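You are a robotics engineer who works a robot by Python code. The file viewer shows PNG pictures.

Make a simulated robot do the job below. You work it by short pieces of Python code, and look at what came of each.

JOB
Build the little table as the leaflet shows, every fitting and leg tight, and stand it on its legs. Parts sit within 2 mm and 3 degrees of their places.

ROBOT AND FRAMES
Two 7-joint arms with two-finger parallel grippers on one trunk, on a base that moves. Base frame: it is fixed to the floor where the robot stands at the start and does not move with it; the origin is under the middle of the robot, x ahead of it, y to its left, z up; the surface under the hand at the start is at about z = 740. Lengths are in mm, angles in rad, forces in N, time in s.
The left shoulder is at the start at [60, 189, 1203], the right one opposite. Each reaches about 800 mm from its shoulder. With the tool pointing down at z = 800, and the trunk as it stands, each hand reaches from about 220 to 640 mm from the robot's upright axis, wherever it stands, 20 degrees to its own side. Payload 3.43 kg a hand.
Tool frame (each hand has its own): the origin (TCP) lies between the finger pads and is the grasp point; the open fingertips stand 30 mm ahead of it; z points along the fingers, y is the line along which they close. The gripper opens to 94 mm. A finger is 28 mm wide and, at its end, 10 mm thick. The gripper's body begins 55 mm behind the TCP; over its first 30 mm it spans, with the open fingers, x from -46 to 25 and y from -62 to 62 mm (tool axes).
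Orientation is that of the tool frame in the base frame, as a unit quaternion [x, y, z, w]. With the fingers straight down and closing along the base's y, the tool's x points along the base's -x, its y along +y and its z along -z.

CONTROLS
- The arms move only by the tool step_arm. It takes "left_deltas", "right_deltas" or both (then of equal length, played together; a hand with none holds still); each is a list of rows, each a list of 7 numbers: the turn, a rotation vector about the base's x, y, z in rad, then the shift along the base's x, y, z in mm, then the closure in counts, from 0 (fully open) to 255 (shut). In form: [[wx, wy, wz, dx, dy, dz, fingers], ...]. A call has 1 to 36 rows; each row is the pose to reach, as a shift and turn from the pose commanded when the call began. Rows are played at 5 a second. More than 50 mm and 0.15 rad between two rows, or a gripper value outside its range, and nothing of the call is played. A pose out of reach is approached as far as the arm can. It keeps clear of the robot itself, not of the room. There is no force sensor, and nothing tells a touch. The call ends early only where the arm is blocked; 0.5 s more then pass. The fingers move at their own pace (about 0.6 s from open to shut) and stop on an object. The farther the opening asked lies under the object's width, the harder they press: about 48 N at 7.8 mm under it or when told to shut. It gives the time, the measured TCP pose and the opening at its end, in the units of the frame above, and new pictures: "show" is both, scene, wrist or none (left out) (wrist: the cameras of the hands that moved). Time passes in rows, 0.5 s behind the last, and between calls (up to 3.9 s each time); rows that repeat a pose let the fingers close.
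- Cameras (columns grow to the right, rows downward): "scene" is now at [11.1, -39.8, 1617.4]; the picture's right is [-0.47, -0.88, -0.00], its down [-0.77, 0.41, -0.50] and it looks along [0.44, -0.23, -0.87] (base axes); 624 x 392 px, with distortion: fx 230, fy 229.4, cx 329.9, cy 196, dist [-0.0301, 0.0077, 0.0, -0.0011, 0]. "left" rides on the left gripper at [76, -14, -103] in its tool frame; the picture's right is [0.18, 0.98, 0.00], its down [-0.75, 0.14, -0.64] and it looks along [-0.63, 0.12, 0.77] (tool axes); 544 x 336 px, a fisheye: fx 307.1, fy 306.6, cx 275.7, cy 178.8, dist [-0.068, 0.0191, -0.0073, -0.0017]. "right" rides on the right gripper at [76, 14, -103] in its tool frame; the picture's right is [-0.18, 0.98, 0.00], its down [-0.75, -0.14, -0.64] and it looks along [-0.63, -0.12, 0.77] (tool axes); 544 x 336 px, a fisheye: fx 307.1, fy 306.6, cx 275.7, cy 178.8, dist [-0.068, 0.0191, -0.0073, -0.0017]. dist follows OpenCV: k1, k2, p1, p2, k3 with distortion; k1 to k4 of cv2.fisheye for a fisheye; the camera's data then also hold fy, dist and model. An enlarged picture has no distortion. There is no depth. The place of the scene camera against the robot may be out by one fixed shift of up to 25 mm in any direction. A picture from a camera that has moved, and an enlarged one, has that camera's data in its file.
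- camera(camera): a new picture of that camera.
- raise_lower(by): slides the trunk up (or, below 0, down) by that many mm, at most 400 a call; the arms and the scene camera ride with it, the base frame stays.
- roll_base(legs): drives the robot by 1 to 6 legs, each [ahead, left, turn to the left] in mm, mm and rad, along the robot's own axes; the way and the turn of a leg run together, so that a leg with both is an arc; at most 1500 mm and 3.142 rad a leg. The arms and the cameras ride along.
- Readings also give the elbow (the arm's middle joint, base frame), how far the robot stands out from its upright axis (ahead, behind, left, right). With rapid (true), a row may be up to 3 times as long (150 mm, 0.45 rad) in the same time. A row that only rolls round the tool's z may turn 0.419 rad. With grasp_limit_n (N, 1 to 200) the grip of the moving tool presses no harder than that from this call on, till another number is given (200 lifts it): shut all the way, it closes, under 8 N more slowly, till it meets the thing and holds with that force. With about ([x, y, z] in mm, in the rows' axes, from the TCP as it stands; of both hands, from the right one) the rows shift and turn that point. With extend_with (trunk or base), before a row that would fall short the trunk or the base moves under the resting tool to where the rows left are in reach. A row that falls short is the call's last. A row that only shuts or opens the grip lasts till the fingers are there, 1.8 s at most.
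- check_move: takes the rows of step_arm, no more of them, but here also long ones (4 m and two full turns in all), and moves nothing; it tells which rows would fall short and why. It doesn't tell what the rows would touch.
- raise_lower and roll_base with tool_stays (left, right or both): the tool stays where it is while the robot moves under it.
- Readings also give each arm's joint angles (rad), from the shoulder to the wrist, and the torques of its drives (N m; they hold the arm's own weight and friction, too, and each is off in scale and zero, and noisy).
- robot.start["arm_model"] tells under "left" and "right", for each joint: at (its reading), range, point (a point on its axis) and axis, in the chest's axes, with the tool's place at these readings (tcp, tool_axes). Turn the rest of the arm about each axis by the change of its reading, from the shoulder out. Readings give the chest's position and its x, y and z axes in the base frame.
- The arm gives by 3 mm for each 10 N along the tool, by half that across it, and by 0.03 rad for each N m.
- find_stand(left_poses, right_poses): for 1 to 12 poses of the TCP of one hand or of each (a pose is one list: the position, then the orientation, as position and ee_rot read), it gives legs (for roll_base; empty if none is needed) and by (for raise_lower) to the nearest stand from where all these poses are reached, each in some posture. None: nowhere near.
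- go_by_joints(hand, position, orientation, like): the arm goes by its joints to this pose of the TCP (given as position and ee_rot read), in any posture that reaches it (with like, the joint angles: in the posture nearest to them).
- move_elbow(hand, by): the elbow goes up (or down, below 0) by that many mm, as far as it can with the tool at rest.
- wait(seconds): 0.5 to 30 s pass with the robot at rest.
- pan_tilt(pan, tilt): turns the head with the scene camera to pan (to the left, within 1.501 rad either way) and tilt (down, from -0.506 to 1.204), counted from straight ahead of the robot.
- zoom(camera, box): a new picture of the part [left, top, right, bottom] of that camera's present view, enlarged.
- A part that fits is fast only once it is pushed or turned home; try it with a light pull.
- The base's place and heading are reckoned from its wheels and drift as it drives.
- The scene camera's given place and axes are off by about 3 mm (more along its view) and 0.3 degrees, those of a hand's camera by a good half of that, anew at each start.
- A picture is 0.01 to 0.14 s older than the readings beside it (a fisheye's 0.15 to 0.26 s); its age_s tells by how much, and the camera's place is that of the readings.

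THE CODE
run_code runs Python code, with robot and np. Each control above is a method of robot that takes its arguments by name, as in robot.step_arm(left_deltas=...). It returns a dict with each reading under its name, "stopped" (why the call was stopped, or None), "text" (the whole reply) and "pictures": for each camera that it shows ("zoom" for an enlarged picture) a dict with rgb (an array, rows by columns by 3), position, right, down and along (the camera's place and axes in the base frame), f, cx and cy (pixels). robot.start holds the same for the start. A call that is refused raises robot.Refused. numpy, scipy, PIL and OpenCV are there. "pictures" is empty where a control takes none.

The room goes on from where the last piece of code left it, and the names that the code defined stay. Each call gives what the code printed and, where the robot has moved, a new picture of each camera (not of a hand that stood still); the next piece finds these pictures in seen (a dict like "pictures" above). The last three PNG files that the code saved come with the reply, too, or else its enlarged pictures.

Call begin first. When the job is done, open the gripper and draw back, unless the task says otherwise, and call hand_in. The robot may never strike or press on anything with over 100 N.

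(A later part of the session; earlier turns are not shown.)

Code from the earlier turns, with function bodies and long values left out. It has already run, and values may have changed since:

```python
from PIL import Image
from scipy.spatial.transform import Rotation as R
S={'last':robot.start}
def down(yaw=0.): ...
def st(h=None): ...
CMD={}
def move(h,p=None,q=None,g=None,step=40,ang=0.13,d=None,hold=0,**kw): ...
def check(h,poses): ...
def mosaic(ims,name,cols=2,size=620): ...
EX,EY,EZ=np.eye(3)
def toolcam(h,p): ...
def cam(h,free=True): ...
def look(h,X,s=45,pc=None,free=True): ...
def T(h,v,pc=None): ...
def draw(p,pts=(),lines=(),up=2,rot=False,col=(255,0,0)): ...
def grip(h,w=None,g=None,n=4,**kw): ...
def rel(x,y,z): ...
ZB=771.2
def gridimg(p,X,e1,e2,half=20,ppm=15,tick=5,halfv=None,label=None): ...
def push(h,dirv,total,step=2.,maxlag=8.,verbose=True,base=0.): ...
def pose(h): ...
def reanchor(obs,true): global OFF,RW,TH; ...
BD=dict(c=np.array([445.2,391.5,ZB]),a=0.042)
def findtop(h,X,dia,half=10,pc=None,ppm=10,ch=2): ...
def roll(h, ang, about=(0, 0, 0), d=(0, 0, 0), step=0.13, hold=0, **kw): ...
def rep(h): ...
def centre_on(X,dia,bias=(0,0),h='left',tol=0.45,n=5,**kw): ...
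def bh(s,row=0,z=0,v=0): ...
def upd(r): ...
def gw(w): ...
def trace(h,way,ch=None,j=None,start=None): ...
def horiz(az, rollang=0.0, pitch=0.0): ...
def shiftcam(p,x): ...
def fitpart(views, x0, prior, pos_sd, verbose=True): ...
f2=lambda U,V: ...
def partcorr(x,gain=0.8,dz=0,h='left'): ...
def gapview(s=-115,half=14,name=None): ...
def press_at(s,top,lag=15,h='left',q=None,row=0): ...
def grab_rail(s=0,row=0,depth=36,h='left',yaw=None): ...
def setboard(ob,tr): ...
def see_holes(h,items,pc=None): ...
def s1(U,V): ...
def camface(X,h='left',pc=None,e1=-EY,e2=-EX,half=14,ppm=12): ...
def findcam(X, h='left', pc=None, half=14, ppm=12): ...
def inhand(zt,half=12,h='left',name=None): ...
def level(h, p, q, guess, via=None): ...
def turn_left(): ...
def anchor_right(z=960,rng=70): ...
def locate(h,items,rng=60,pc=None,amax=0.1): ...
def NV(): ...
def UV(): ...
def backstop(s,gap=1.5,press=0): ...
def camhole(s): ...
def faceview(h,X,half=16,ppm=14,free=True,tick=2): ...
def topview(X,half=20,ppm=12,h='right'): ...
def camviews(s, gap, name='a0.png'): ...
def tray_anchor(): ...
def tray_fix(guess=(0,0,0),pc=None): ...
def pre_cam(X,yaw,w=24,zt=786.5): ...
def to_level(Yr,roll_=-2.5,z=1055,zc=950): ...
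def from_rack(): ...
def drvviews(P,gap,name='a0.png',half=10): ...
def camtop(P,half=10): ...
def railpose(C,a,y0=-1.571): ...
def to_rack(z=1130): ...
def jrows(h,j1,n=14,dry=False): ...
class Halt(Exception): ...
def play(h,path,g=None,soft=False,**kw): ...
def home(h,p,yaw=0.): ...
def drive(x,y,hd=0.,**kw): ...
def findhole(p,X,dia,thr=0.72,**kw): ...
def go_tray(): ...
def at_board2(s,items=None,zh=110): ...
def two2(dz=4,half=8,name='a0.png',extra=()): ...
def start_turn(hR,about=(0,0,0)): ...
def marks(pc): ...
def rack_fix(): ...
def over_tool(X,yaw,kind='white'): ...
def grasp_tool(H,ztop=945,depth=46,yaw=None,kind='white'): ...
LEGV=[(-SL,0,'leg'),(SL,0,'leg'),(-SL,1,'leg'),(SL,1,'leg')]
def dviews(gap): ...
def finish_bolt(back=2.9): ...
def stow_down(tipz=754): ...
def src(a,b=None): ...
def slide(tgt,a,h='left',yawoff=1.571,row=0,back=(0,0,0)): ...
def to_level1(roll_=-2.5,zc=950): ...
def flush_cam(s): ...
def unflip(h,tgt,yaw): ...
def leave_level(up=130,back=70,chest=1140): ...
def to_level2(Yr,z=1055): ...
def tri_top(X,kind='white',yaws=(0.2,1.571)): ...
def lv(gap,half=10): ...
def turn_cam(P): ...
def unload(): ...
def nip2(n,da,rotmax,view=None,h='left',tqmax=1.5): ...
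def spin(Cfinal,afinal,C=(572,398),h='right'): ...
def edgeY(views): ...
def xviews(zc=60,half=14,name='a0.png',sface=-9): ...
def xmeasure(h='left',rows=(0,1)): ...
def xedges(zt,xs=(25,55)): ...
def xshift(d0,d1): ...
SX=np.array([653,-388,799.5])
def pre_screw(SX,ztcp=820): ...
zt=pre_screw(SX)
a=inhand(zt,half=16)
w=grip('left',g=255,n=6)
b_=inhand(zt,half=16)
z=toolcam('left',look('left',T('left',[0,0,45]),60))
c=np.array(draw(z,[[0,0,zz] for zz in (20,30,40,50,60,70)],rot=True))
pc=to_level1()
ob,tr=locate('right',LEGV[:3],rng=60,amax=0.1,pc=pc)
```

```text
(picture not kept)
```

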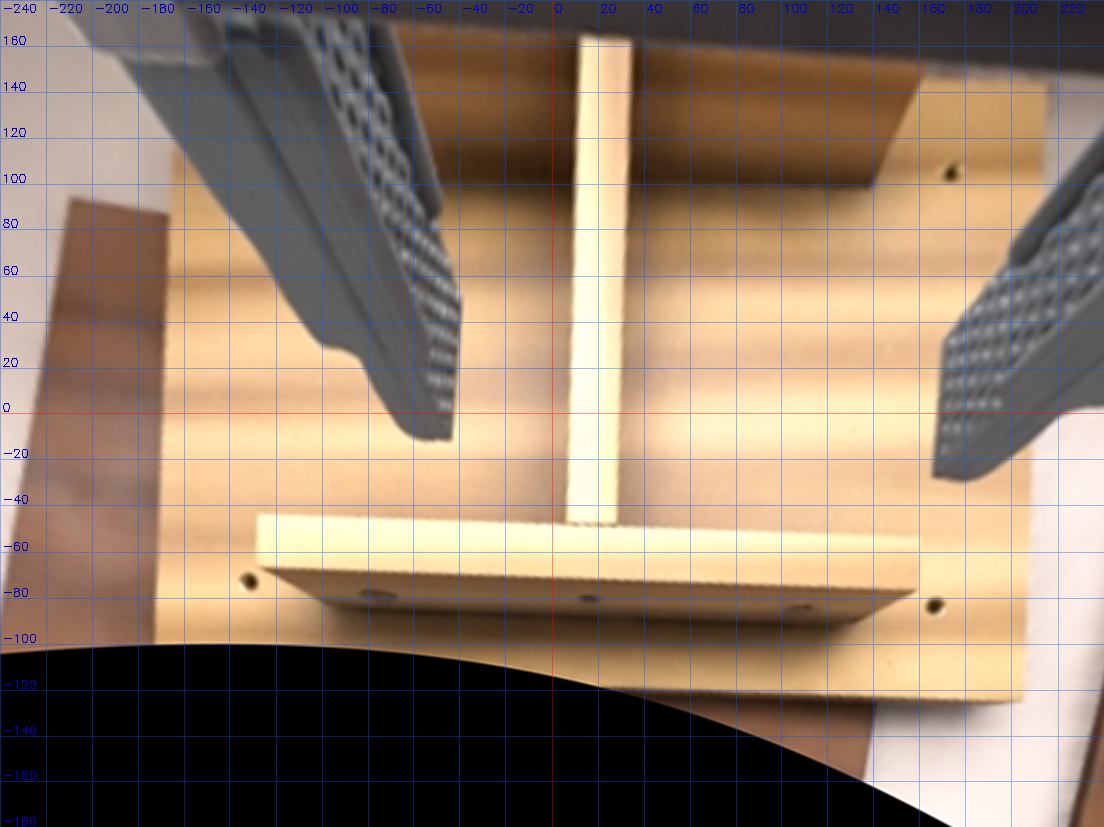

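```python
reanchor(ob,tr)
to_level2(-80); st()
move('right',bh(-14,v=25,z=125),down(BD['a']),g=255,hold=2)
SH=bh(0,v=-9,z=30)
qC=horiz(BD['a'],3.1416)
way=[(SH-NV()*150+[0,0,40],horiz(BD['a'],-2.9)),(SH-NV()*(68+14)+[0,0,3],qC)]
print(check('left',way)); trace('left',way)
```

```text
reanchor: angle 0.0350 shift [-18.5  16.3] res 0.58 base [  55.89 -138.28    1.57]
[[-1.   1.   0. ]
 [-2.2  0.8  0. ]]
reanchor: angle -0.0002 shift [ 1.6 -0.9] res 0.6 base [105.22 -76.53   1.57]
left p [293.9 277.7 878.1] x [-0.196, 0.563, 0.803] z [0.945, 0.327, 0.002] grip 8.4 j [-0.668, 0.562, 1.07, 1.457, -0.565, -1.529, -2.473]
right p [564.2 290.1 922.3] x [-0.995, -0.102, 0.001] z [-0.001, -0.004, -1.0] grip 93.8 j [0.707, 0.457, 0.215, 1.714, -0.003, 0.756, 0.763]
base [105.224, -76.531, 1.568] chest z 1057.4 out [434.0, 261.0, 279.0, 508.0] t 3095.8 stopped None
every row is in reach
[389. 294. 841.] [-0.76  0.9   0.88  1.07 -0.65 -1.33 -2.73] err 0.0 wrist [187. 258. 841.] elbow [ 109.  178. 1090.]
[456. 306. 804.] [-0.85  1.21  0.68  0.79 -0.58 -1.17 -2.89] err 0.0 wrist [254. 270. 804.] elbow [ 138.  171. 1030.]
at 3097 s; pictures: scene, right, left, 4832_zoom.png, 4833_zoom.png, 4834_zoom.png
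```

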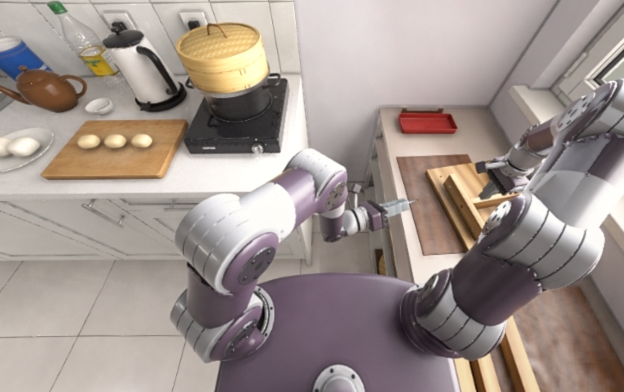

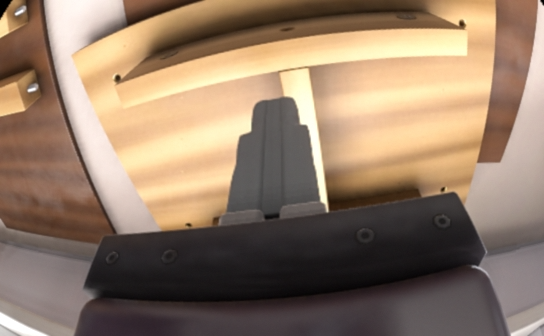

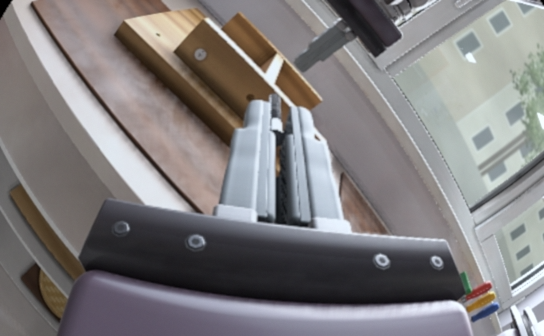

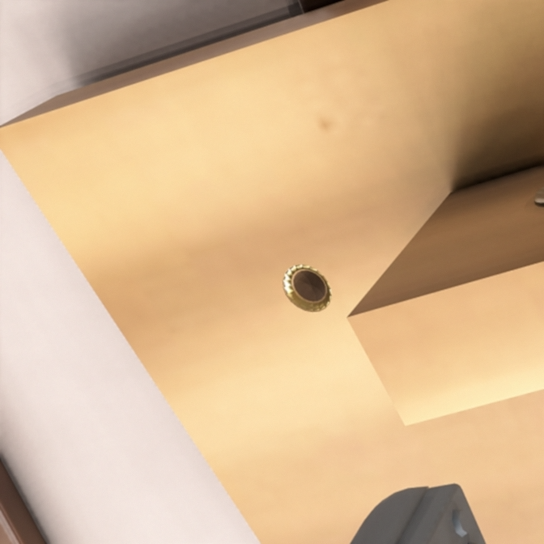

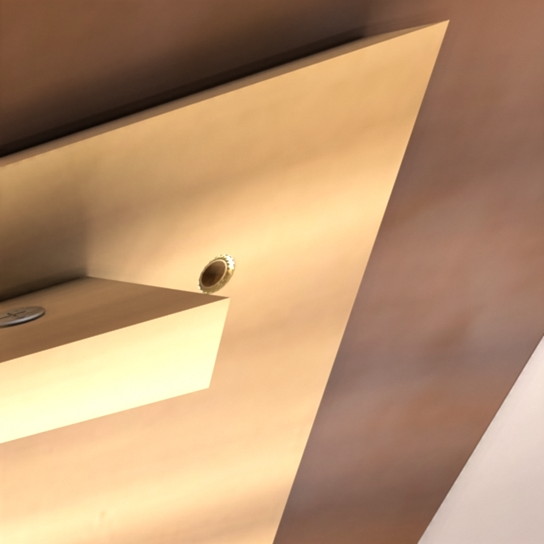

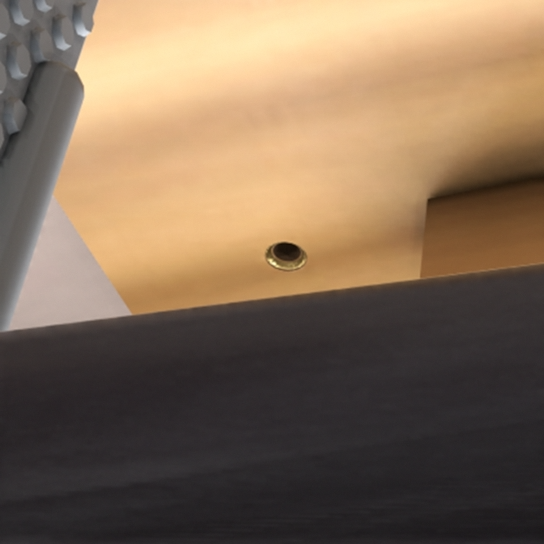

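```python
move('right',bh(-14,v=0,z=115),hold=1)
for p,q in way: move('left',p,q,hold=2)
rep('left')
def sviews(gap,tipz=None,half=12,name='a0.png',wide=True):
    tipz=tipz or STZ
    X=np.array([0,0,tipz+gap]); z=toolcam('left',look('left',T('left',X),45,free=False))
    a=gridimg(z,X,EY,-EX,half,20,2,label='left cam, face plane: right=+y tool, up=+x')
    c=gridimg(z,[0,0,tipz],EY,-EX,half,20,2,label='left cam, tip plane')
    Xm=SH-NV()*(20 if wide else 6); zr=look('right',Xm,70 if wide else 45,free=False)
    b_=gridimg(zr,Xm,-UV(),-NV(),30 if wide else half,8 if wide else 20,5 if wide else 2,label='top: face at %d'%(20 if wide else 6))
    mosaic([a,c,b_],name,3,480); return z,zr
STZ=68
sviews(14);
```

```text
p [455.8 307.7 804.6] err [0.2 1.4 0.4] rot(tool) [-1.  4. -5.] j7 -2.882 tq7 -0.01 w 8.4
at 3100 s; pictures: scene, right, left, a0.png
```

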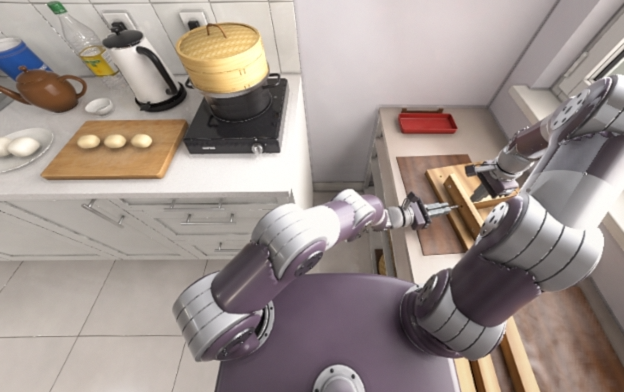

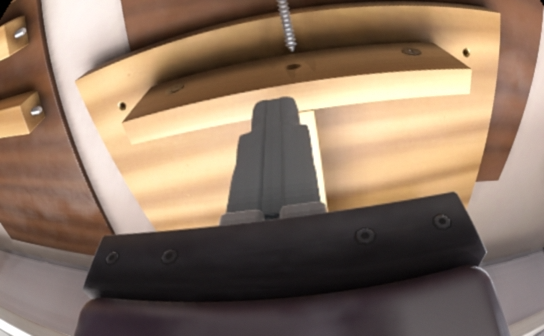

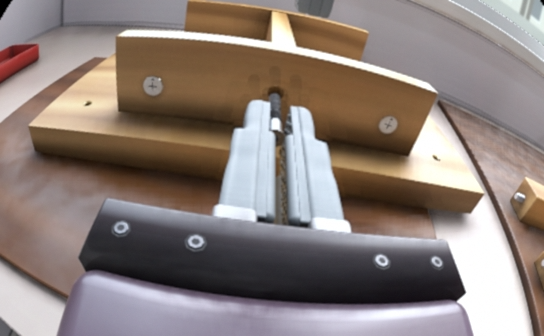

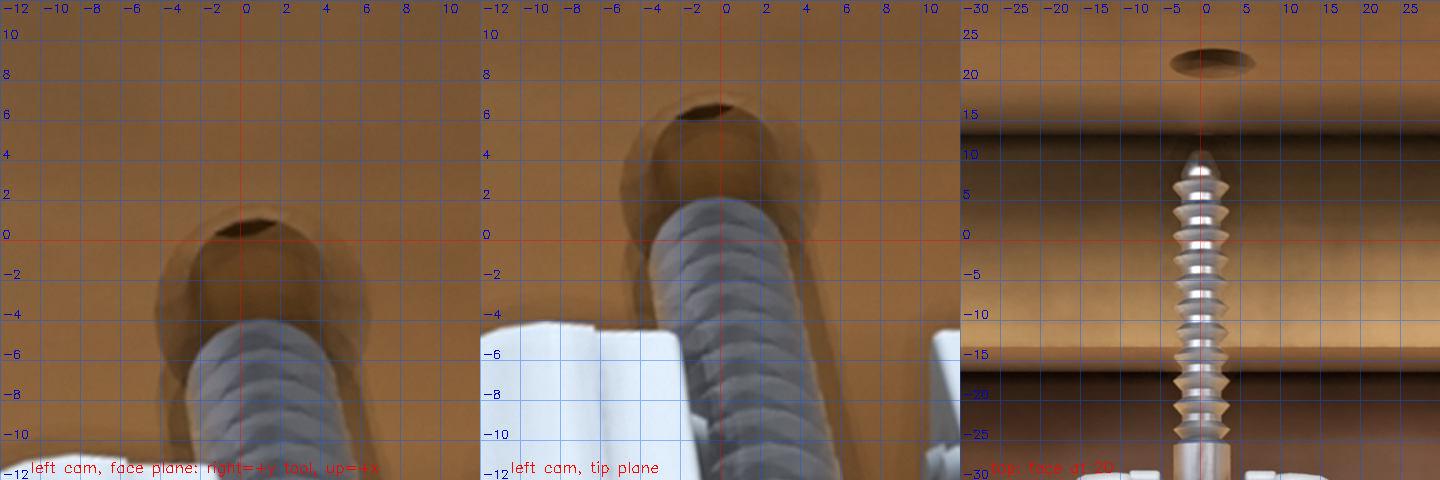

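```python
STZ=70.5
move('left',d=-UV()*1.3-EZ*2.8+NV()*8,step=4,hold=2); rep('left')
sviews(3,wide=False);
```

```text
p [465.  305.4 803.1] err [ 1.4 -1.   1.7] rot(tool) [-1.  4. -5.] j7 -2.875 tq7 0.06 w 8.4
at 3102 s; pictures: scene, left, a0.png
```

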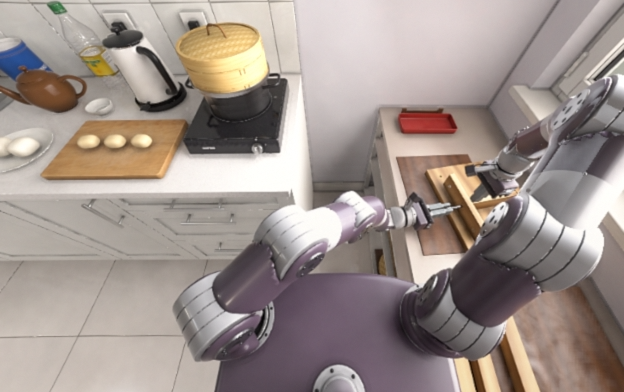

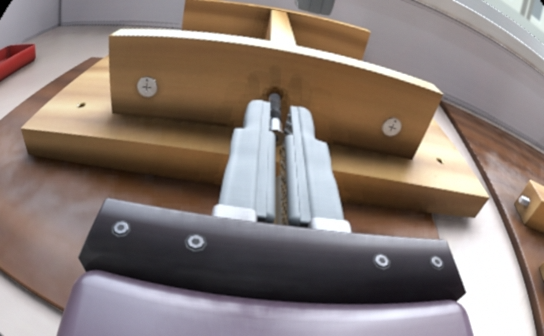

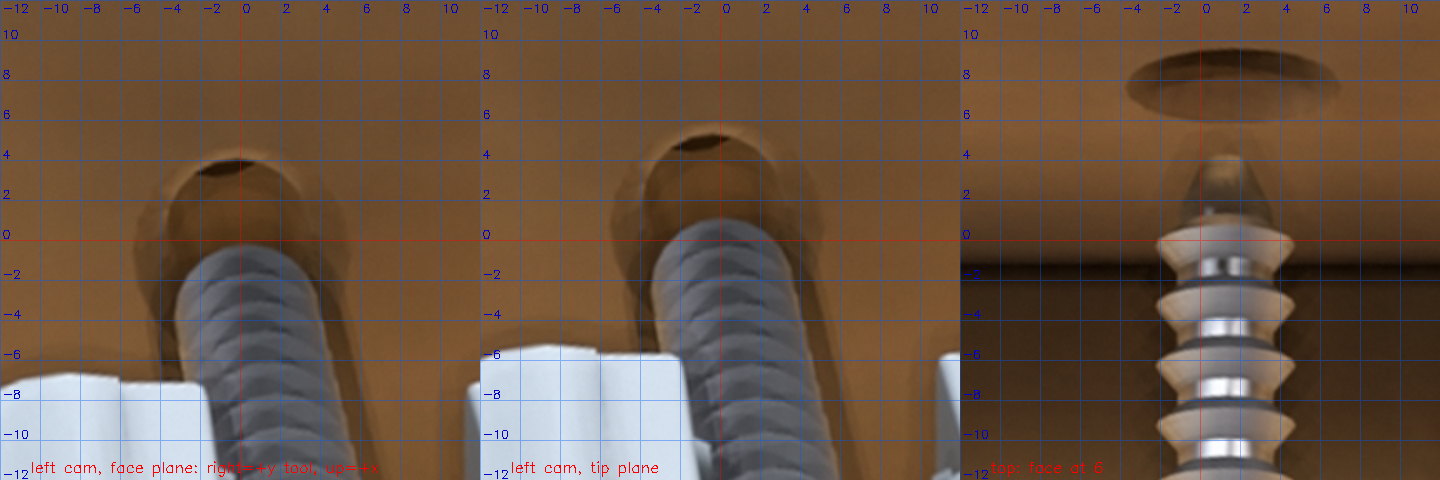

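```python
move('left',d=-UV()*0.3)
l=push('left',NV(),30,step=2.5,maxlag=1.0)
def sv2(name='a0.png'):
    X=SH-NV()*15; zr=look('right',X,70,free=False); a=gridimg(zr,X,-UV(),-NV(),25,10,5,label='top: face at 15')
    z=look('left',SH,80,free=False); b_=np.array(draw(z)); 
    X=bh(0,v=9,z=60); c=gridimg(look('left',X,45,free=False),X,-UV(),-NV(),16,15,2)
    mosaic([a,b_,c],name,3,500)
sv2()
```

```text
cmd [466.2 306.6 801.4] lag -1.9 err [2.  0.1 0.4] rot [-4. -5. -1.] tq [-0.51, -13.73, -9.67, -3.43] 8.4
cmd [468.6 307.  801.4] lag -0.8 err [ 1.1 -1.8  1. ] rot [-3. -4. -2.] tq [-0.7, -13.82, -9.9, -3.32] 8.4
cmd [471.1 307.5 801.4] lag -0.9 err [ 0.9 -0.   1.6] rot [-3. -4. -2.] tq [-0.54, -13.79, -9.53, -3.38] 8.4
cmd [473.6 307.9 801.4] lag -0.2 err [ 0.4 -0.9  1.6] rot [-5. -2. -1.] tq [-1.16, -13.53, -10.05, -3.67] 8.4
cmd [476.  308.4 801.4] lag -1.0 err [ 1.2 -0.8  0.1] rot [-3. -3. -3.] tq [-0.77, -14.06, -10.19, -3.82] 8.4
cmd [478.5 308.8 801.4] lag -0.7 err [0.6 0.5 1. ] rot [-3. -4. -2.] tq [-1.11, -13.68, -10.59, -4.22] 8.4
cmd [480.9 309.3 801.4] lag -0.4 err [0.4 0.1 0.2] rot [-4. -5. -4.] tq [-0.75, -13.16, -10.57, -4.12] 8.4
cmd [483.4 309.7 801.4] lag -0.3 err [ 0.7 -1.8  0.1] rot [-6. -4. -3.] tq [-0.74, -13.08, -10.4, -3.94] 8.4
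cmd [485.9 310.1 801.4] lag -0.3 err [ 0.3 -0.2  0.9] rot [-2. -2. -4.] tq [-0.29, -13.51, -11.0, -4.06] 8.4
cmd [488.3 310.6 801.4] lag 0.3 err [-0.1 -1.1  0.9] rot [-2. -2. -4.] tq [-0.92, -14.49, -10.51, -3.98] 8.4
cmd [490.8 311.  801.4] lag 0.2 err [-0.2 -0.4  0.4] rot [-3. -4. -5.] tq [-1.98, -14.08, -11.7, -4.43] 8.4
cmd [493.2 311.5 801.4] lag 2.6 err [-2.5 -0.8  0.4] rot [-3. -3. -3.] tq [-2.52, -15.11, -13.14, -5.2] 8.4
at 3109 s; pictures: scene, left, a0.png
```

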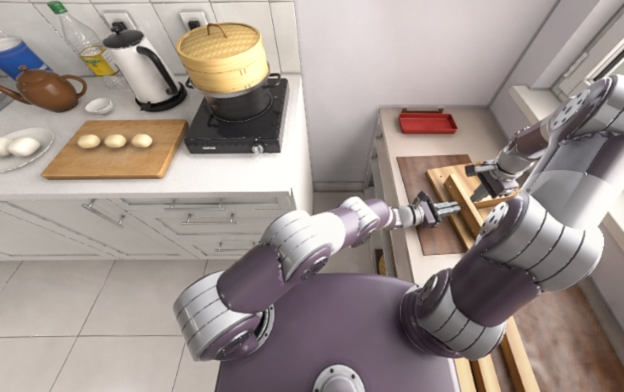

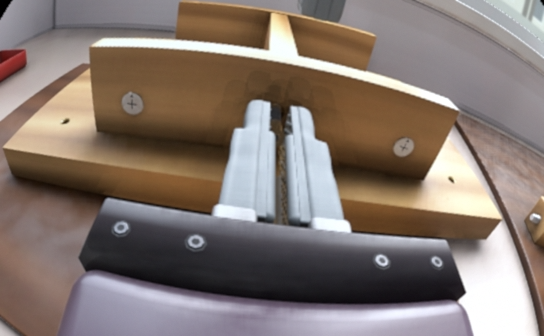

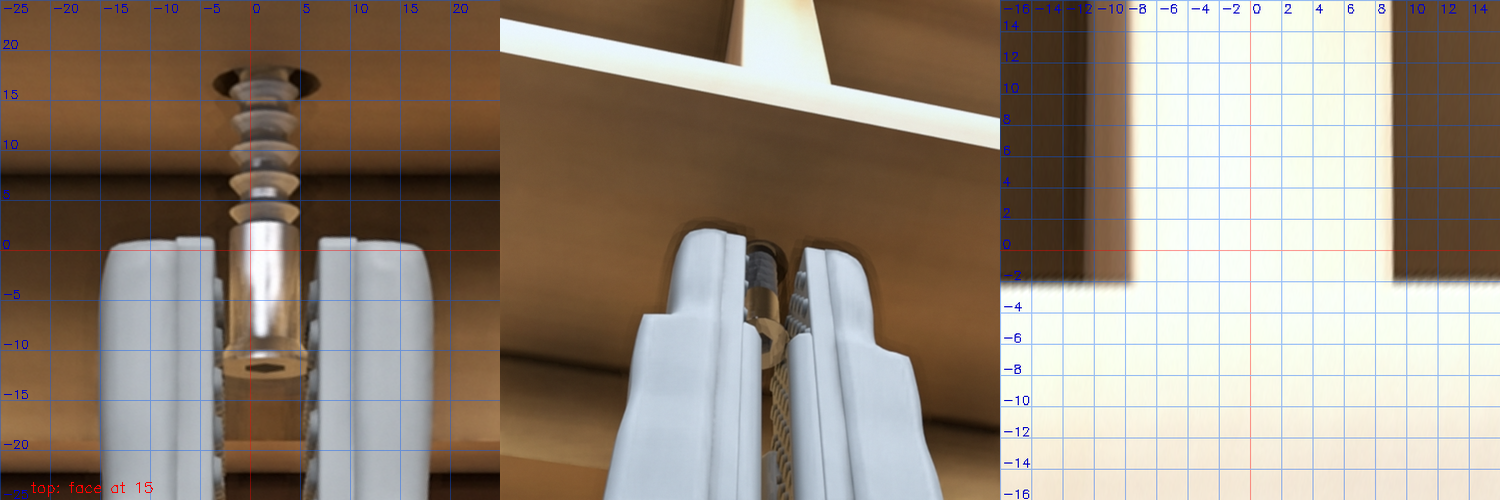

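```python
move('left',d=-NV()*2); grip('left',24); move('left',d=-NV()*25,step=8,hold=1)
sv2('a1.png')
move('left',[400,295,830]); move('left',[330,285,850],horiz(0.2,-2.9))
def rslide(tgt,a,s=-35,yawoff=1.571):
    h='right'
    move(h,bh(s,z=150),down(BD['a']+yawoff),g=gw(50),hold=1)
    grab_rail(s=s,h=h,yaw=BD['a']+yawoff)
    if not 19<S['last']['right_grip_width']<24: raise Halt('rail grip')
    p0,q0=CMD[h]; da=a-BD['a']; tg=np.r_[tgt[:2],p0[2]]+R.from_euler('z',a).apply([0,s,0])
    move(h,tg,R.from_euler('z',da)*q0,step=8,ang=0.02); rep(h)
    e=pose(h)[0]-CMD[h][0]; e[2]=0; move(h,d=e*0.8); grip(h,46); move(h,d=[0,0,80],step=20)
    BD['c']=np.r_[tgt[:2],ZB]+e; BD['a']=a
rslide([450,315],0.10)
move('right',bh(-25,v=15,z=150),down(0.1),g=0,hold=2)
ob,tr=see_holes('right',LEGV); print(np.round(np.array(ob)-np.array(tr),1))
if len(ob)>=2: setboard(ob,tr)
```

```text
width 22.1
p [551.3 290.7 825.4] err [-0.   2.7  0.2] rot(tool) [-2. -1. -2.] j7 -0.873 tq7 -0.08 w 22.1
p [456.5 282.6 825.2] err [ 3.   2.5 -0. ] rot(tool) [ 0. -4.  4.] j7 -0.586 tq7 -0.05 w 22.1
[[-0.8 -2.7  0. ]
 [ 3.5 -4.6  0. ]
 [-2.1 -4.4  0. ]]
board [453.8 314.4 771.2] 0.0878 res 1.74
at 3129 s; pictures: scene, right, left, a1.png
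```

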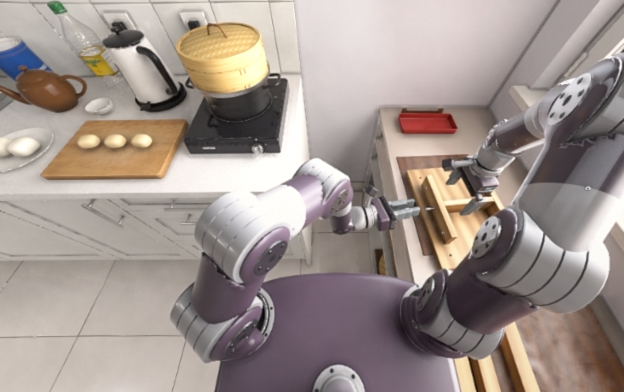

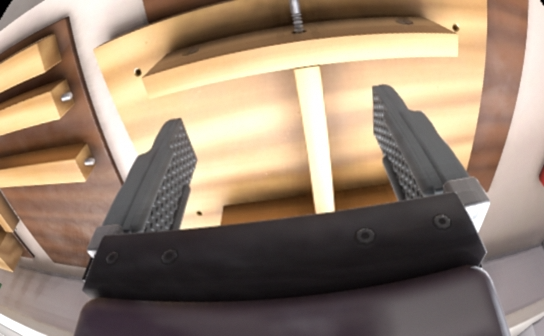

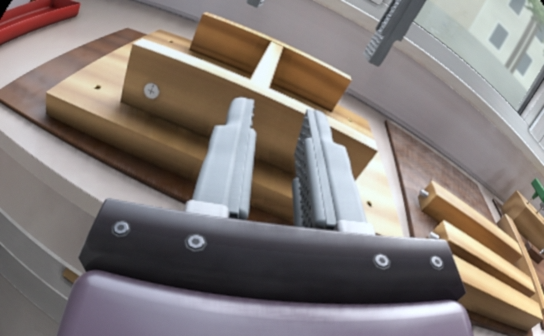

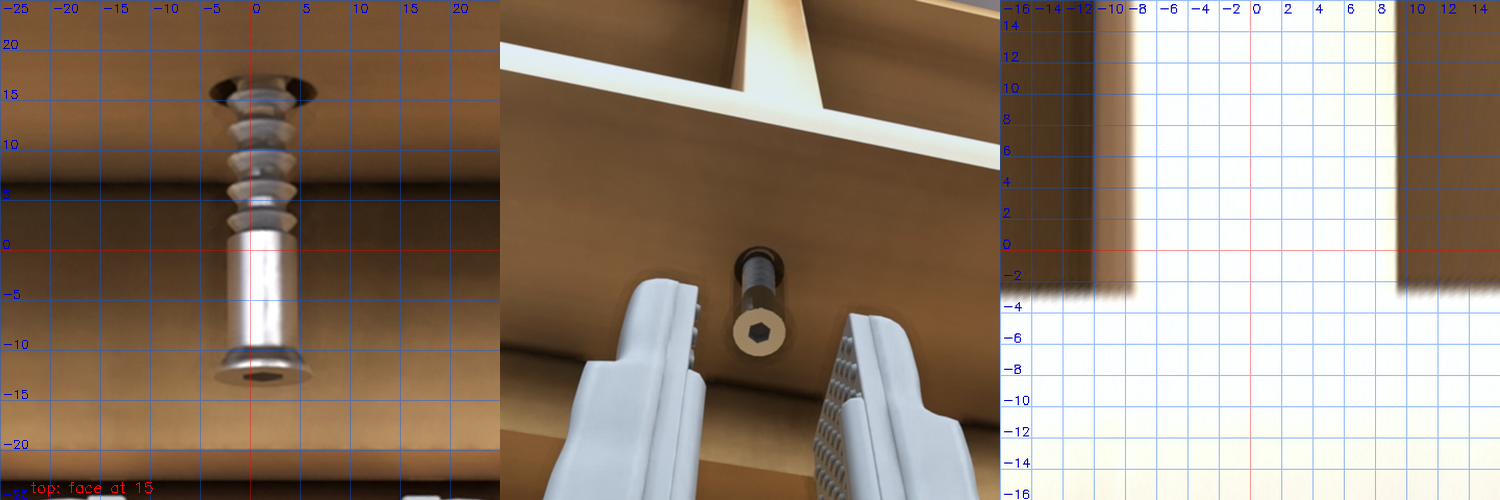

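```python
move('right',bh(-25,v=-25,z=170),down(0.1),g=0,hold=2)
pc=cam('right')
a=gridimg(pc,[400,310,740],-EY,-EX,130,4,10,halfv=50)
b_=gridimg(pc,bh(0,z=60),-UV(),-NV(),130,4,10,halfv=30)
Image.fromarray(np.vstack([a,b_])).save('a0.png')
X=bh(0,v=-24,z=30); zr=look('right',X,70,pc); Image.fromarray(gridimg(zr,X,-UV(),-NV(),25,10,5,label='top: face at 15')).save('a1.png')
ob,tr=see_holes('right',LEGV,pc); print(np.round(np.array(ob)-np.array(tr),1))
```

```text
[[ 0.6 -1.2  0. ]
 [-1.5 -2.4  0. ]]
at 3130 s; pictures: scene, right, a0.png, a1.png
```

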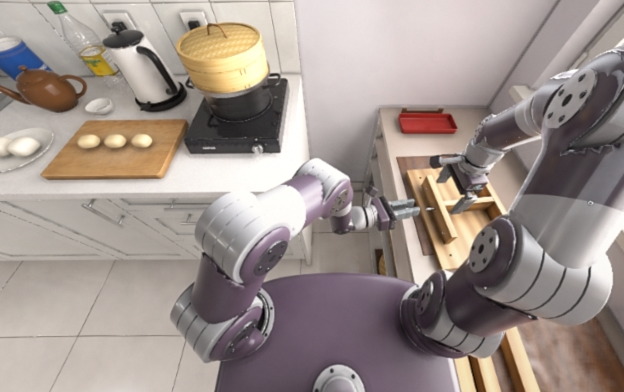

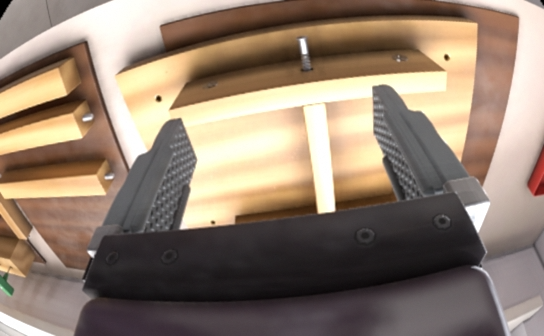

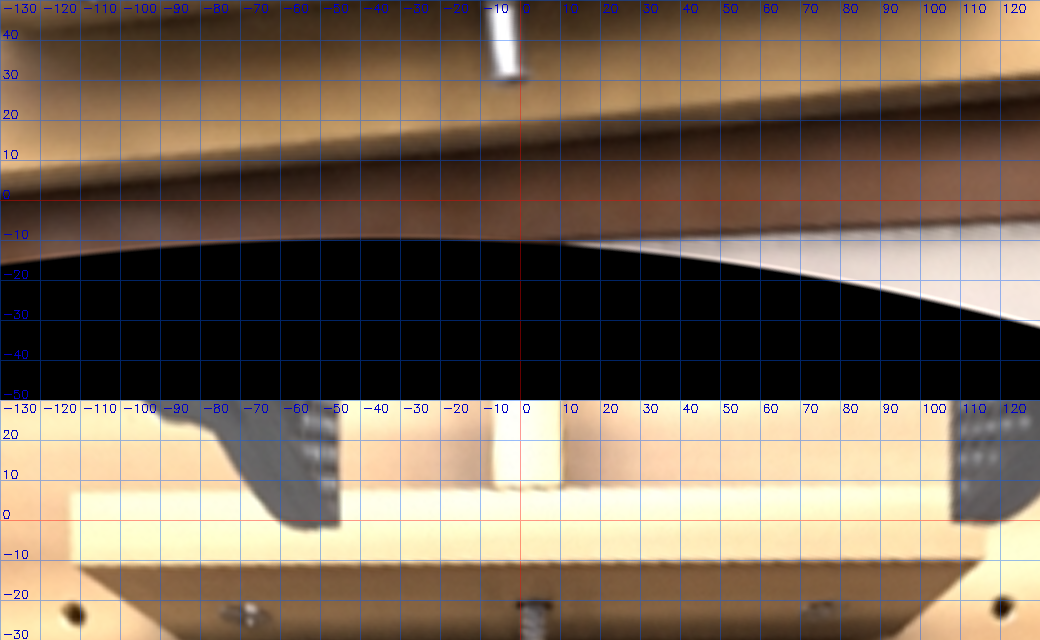

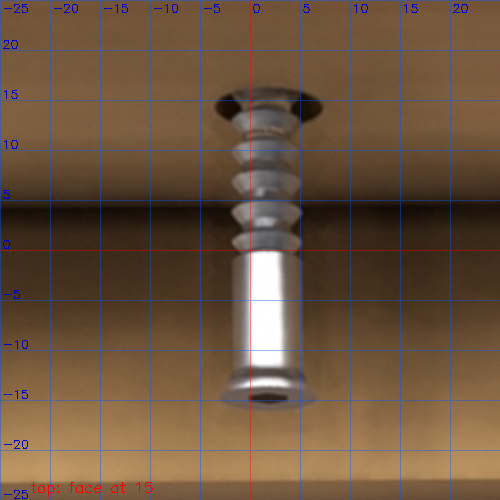

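```python
setboard(ob,tr)
move('right',bh(-25,v=-65,z=190),down(0.1),g=0,hold=2)
pc=cam('right')
Image.fromarray(gridimg(pc,[390,310,740],-EY,-EX,130,4,10,halfv=50)).save('a0.png')
```

```text
board [453.3 312.6 771.2] 0.0952 res 0.5
at 3131 s; pictures: scene, right, a0.png
```

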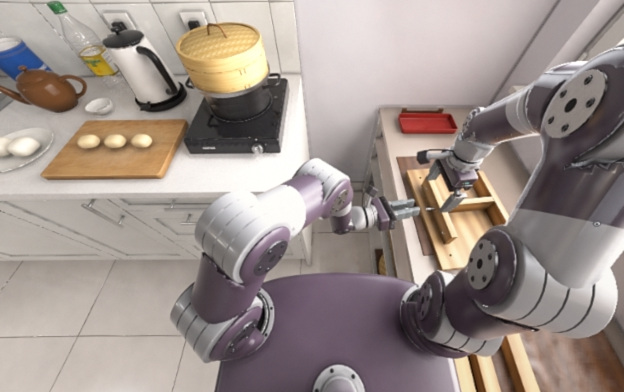

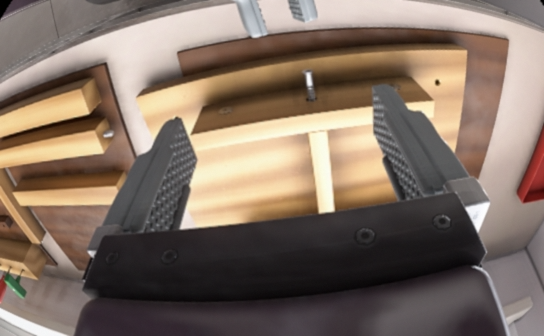

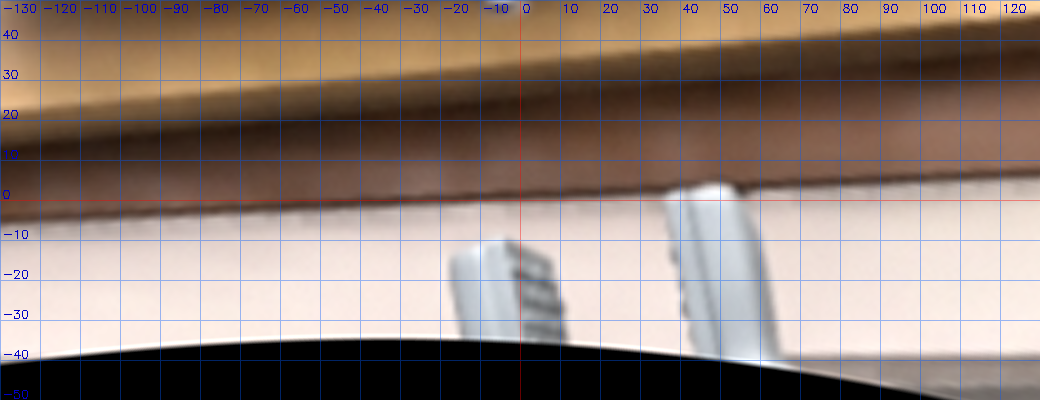

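```python
move('left',[300,280,850])
rslide([426,311],0.10)
move('right',bh(-25,v=-25,z=170),down(0.1),g=0,hold=2)
pc=cam('right'); ob,tr=see_holes('right',LEGV[:2],pc); print(np.round(np.array(ob)-np.array(tr),1))
if len(ob)>=2: setboard(ob,tr)
X=bh(0,v=-24,z=30); zr=look('right',X,70,pc); Image.fromarray(gridimg(zr,X,-UV(),-NV(),25,10,5,label='top: face at 15')).save('a1.png')
SH=bh(0,v=-9,z=30); qC=horiz(BD['a'],3.1416)
way=[(SH-NV()*(28.5+30+12),qC)]+[(SH-NV()*(28.5+20),horiz(BD['a'],r_)) for r_ in (3.14,-2,-1,0,1,2,2.5)]
trace('left',way)
```

```text
width 22.0
p [459.  277.1 825.5] err [ 2.4 -0.6  0.3] rot(tool) [-3. -2.  2.] j7 -0.59 tq7 -0.08 w 22.0
p [433.6 278.  824.4] err [ 4.1  1.8 -0.8] rot(tool) [-2. -4.  8.] j7 -0.52 tq7 -0.45 w 22.0
[[-2.9 -0.7  0. ]
 [ 0.7 -1.2  0. ]]
board [429.  311.9 771.2] 0.088 res 0.39
[350. 305. 801.] [-0.64  1.04  0.91  0.92 -0.86 -1.38 -2.93] err 0.0 wrist [146. 287. 801.] elbow [  80.  200. 1051.]
[372. 307. 801.] [-0.68  1.08  0.86  0.87 -0.83 -1.34 -2.9 ] err 0.0 wrist [168. 289. 801.] elbow [  91.  196. 1046.]
[372. 307. 801.] [-0.68  1.12  0.74  0.99 -0.82 -1.37 -1.79] err 0.0 wrist [168. 289. 801.] elbow [  98.  204. 1051.]
[372. 307. 801.] [-0.68  1.16  0.63  1.08 -0.82 -1.39 -0.81] err 0.0 wrist [168. 289. 801.] elbow [ 102.  209. 1054.]
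[372. 307. 801.] [-0.68  1.2   0.54  1.16 -0.81 -1.41  0.17] err 0.0 wrist [168. 289. 801.] elbow [ 106.  214. 1056.]
[372. 307. 801.] [-0.68  1.24  0.45  1.23 -0.81 -1.42  1.16] err 0.0 wrist [168. 289. 801.] elbow [ 109.  218. 1058.]
[372. 307. 801.] [-0.68  1.28  0.38  1.29 -0.81 -1.43  2.14] err 0.0 wrist [168. 289. 801.] elbow [ 112.  221. 1059.]
[372. 307. 801.] [-0.68  1.29  0.34  1.31 -0.81 -1.43  2.64] err 0.0 wrist [168. 289. 801.] elbow [ 113.  222. 1060.]
at 3147 s; pictures: scene, right, left, a1.png
```

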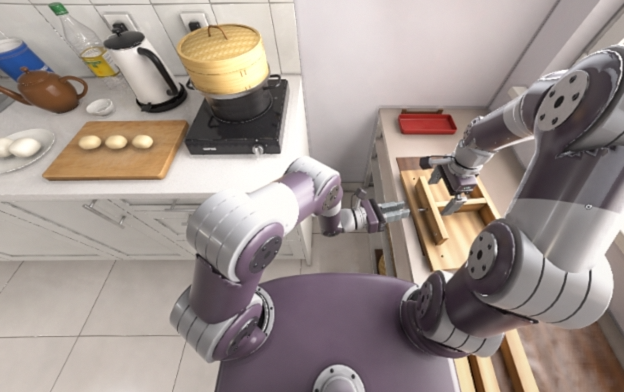

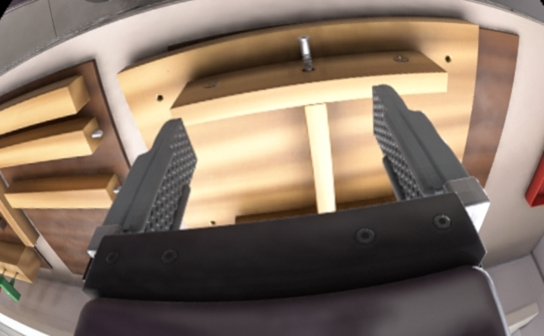

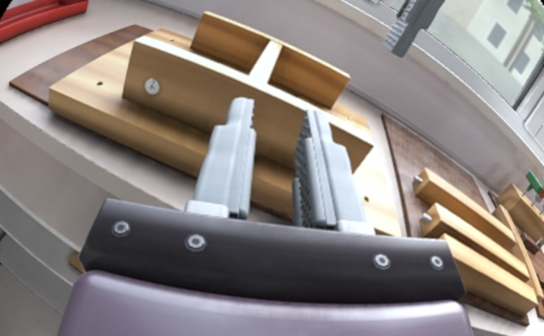

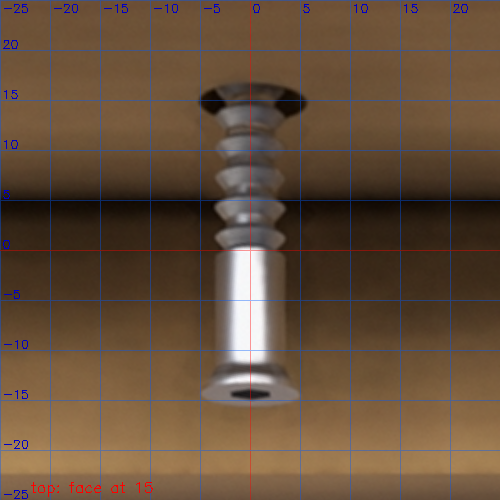

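```python
def bstop(s=-30,gap=1.5,z=31.5):
    q=down(BD['a']); move('right',bh(s,v=9+14+14,z=125),q,g=255); move('right',bh(s,v=9+14+10,z=z+2),step=20); move('right',bh(s,v=9+14+gap,z=z),step=4,hold=1)
bstop()
def hviews(zt,name='a0.png',vc=-24):
    X=np.array([0,0,zt]); z=toolcam('left',look('left',T('left',X),45,free=False))
    a=gridimg(z,X,EY,-EX,12,20,2,label='left cam, head plane: right=+y tool, up=+x')
    X=bh(0,v=vc,z=30); zr=look('right',X,70,free=False); b_=gridimg(zr,X,-UV(),-NV(),24,10,2,label='top: face at %d'%(-9-vc))
    if name: mosaic([a,b_],name,2,480)
    return [a,b_]
move('left',SH-NV()*(29.2+30+14),qC,g=gw(26),hold=1); rep('left')
move('left',SH-NV()*(29.2+21),step=8,hold=2); rep('left')
hviews(20.5);
```

```text
p [348.5 304.2 801.5] err [ 1.3 -0.4  0.3] rot(tool) [-2. -2. -5.] j7 -2.929 tq7 -0.07 w 26.6
p [371.2 306.3 801.5] err [ 1.2 -0.4  0.3] rot(tool) [-2. -2. -2.] j7 -2.899 tq7 -0.02 w 26.6
at 3153 s; pictures: scene, right, left, a0.png
```

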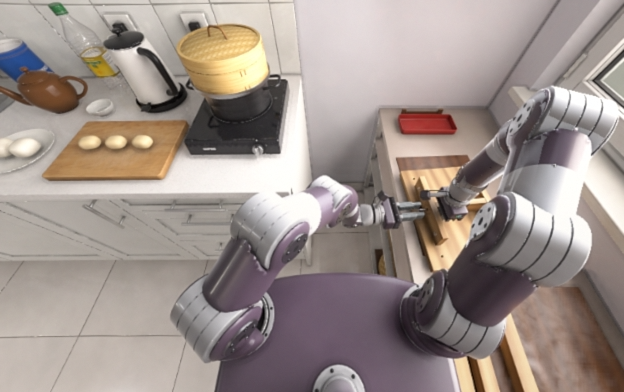

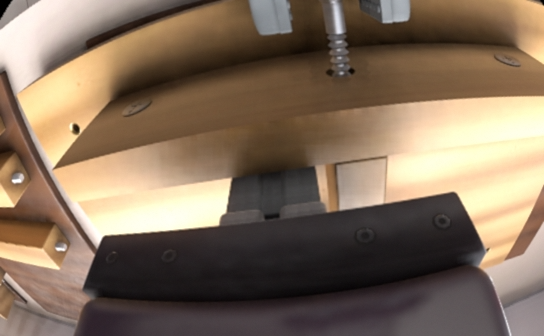

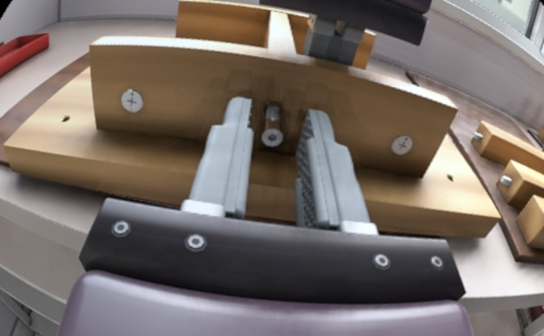

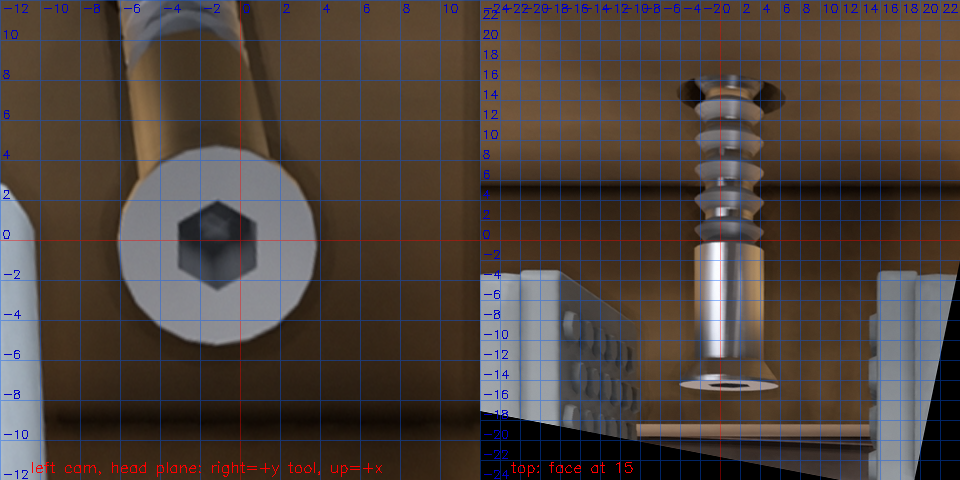

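```python
move('left',d=UV()*1.1-EZ*0.2,hold=1)
ims=[]
for i in range(4):
    roll('left',-1.42,step=0.2,hold=1); rep('left'); ims+=hviews(20.5,None)
mosaic(ims,'a0.png',4,360)
```

```text
p [370.9 307.2 802.4] err [ 0.9 -0.5  1.4] rot(tool) [-2. -3. -3.] j7 -1.515 tq7 -0.05 w 26.6
p [371.1 307.4 802.7] err [ 1.1 -0.4  1.7] rot(tool) [ 1.  3. -4.] j7 -0.12 tq7 -0.04 w 26.6
p [370.9 307.7 802. ] err [ 1.  -0.1  1. ] rot(tool) [-2.  0. -7.] j7 1.278 tq7 -0.03 w 26.6
p [370.4 307.3 802.2] err [ 0.4 -0.5  1.2] rot(tool) [-1.  5. -2.] j7 2.679 tq7 -0.02 w 26.6
at 3161 s; pictures: scene, left, a0.png
```

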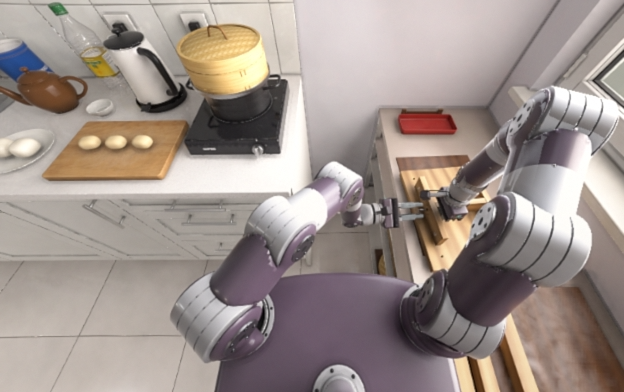

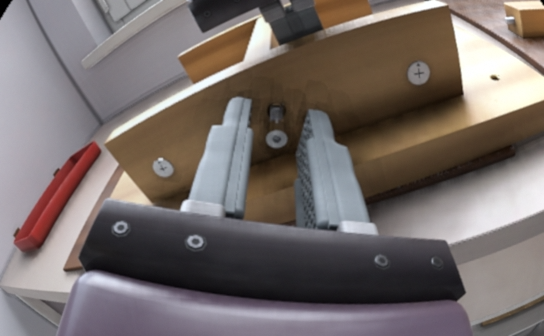

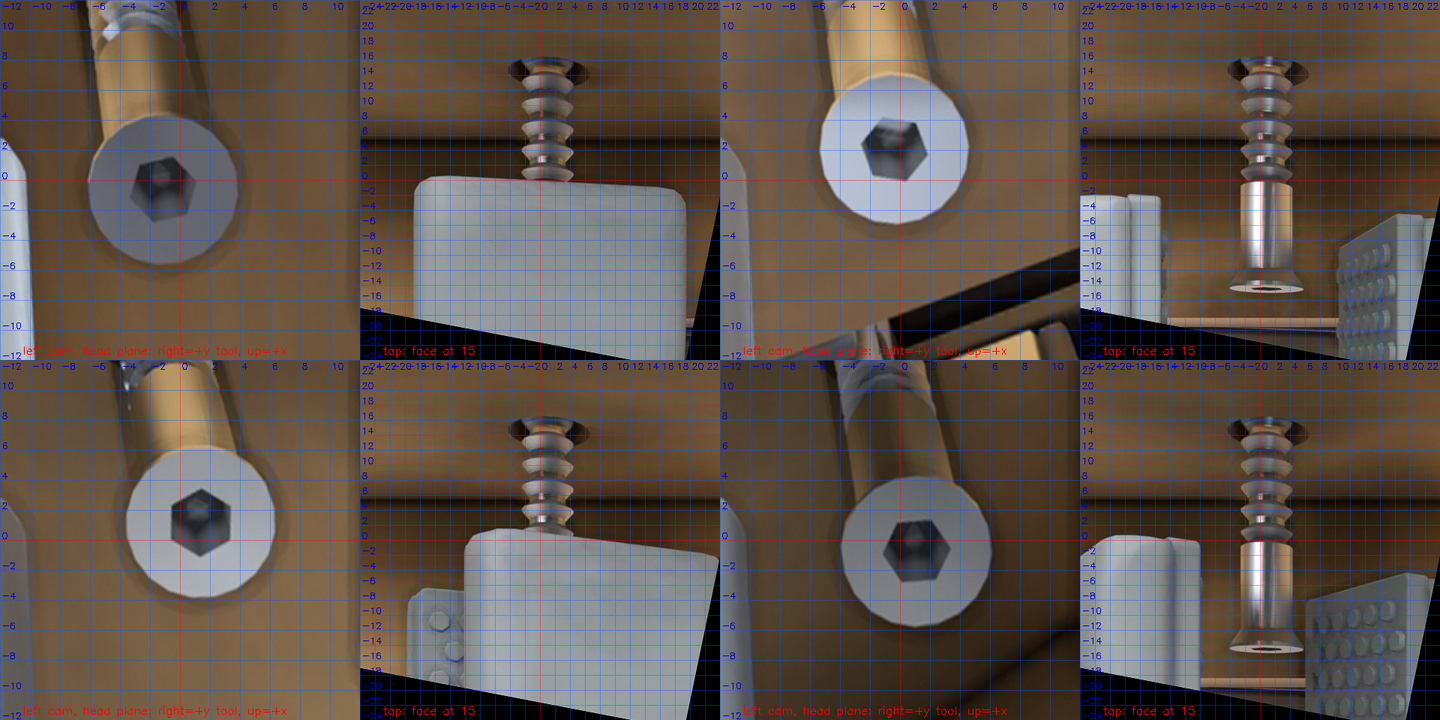

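```python
move('left',d=-EZ*1.4,hold=1)
print(grip('left',g=255,n=6)); rep('left')
l=push('left',NV(),6,step=1.5,maxlag=1.2); ims=hviews(20.5,None)
for i in range(3):
    r=roll('left',5.68/3,d=NV()*0.6,step=0.2,hold=1); rep('left'); ims+=hviews(20.5,None)
mosaic(ims,'a0.png',4,360)
```

```text
8.4
p [369.4 308.9 799.7] err [-0.5  1.2  0.1] rot(tool) [-3.  7.  1.] j7 2.681 tq7 0.01 w 8.4
cmd [371.5 307.9 799.6] lag 1.5 err [-1.6  0.9  0. ] rot [-2. -4. -3.] tq [-1.83, -13.16, -9.69, -2.74] 8.4
p [370.2 308.3 799.6] err [-1.8  0.3  0. ] rot(tool) [-5.  2. -6.] j7 0.813 tq7 -0.22 w 8.5
p [372.4 308.3 800.2] err [-0.3  0.3  0.6] rot(tool) [-5.  4. -4.] j7 -1.049 tq7 -0.13 w 8.6
p [373.  308.3 799.8] err [-0.2  0.2  0.2] rot(tool) [-1. -1. -6.] j7 -2.885 tq7 -0.24 w 8.5
at 3171 s; pictures: scene, left, a0.png
```

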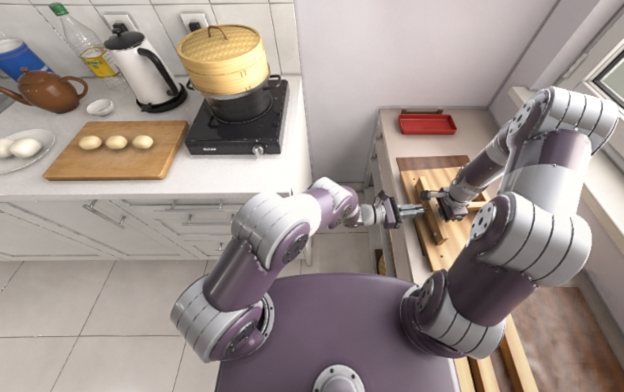

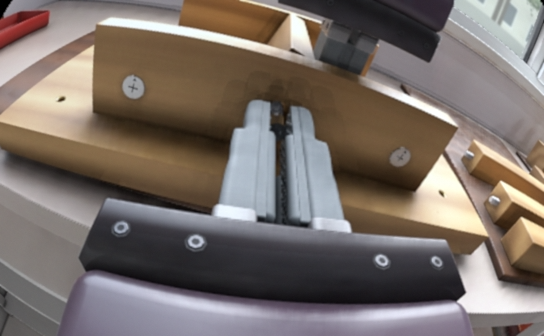

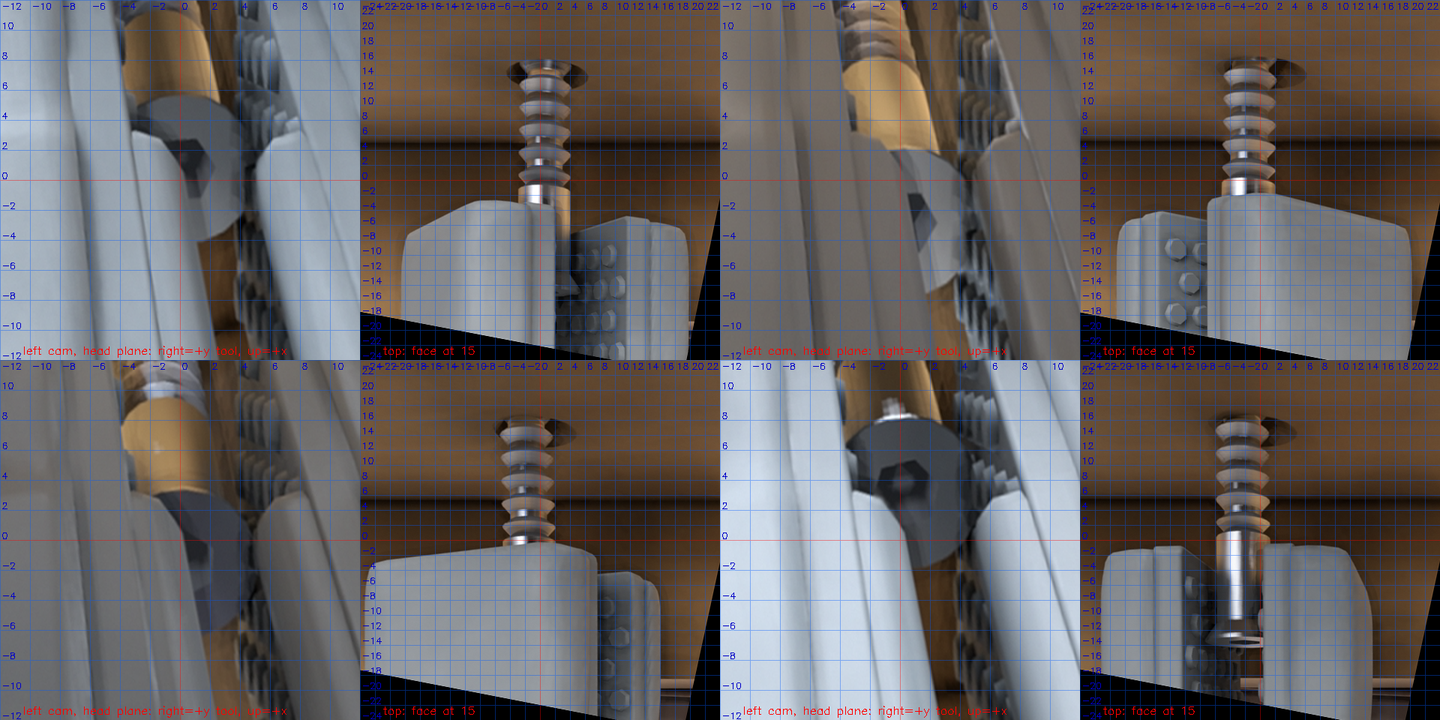

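```python
grip('left',26,n=5); rep('left')
ims=hviews(20.5,None); r=robot.camera(camera='left'); print(r['pictures']['left'].get('age_s'))
X=bh(0,v=9,z=60); ims.append(gridimg(look('right',X,70,free=False),X,-UV(),-NV(),24,10,2))
mosaic(ims,'a0.png',3,480)
```

```text
p [374.5 308.5 800.7] err [1.3 0.5 1.1] rot(tool) [-2. -2. -5.] j7 -2.885 tq7 0.03 w 26.4
0.214
at 3172 s; pictures: scene, left, a0.png
```

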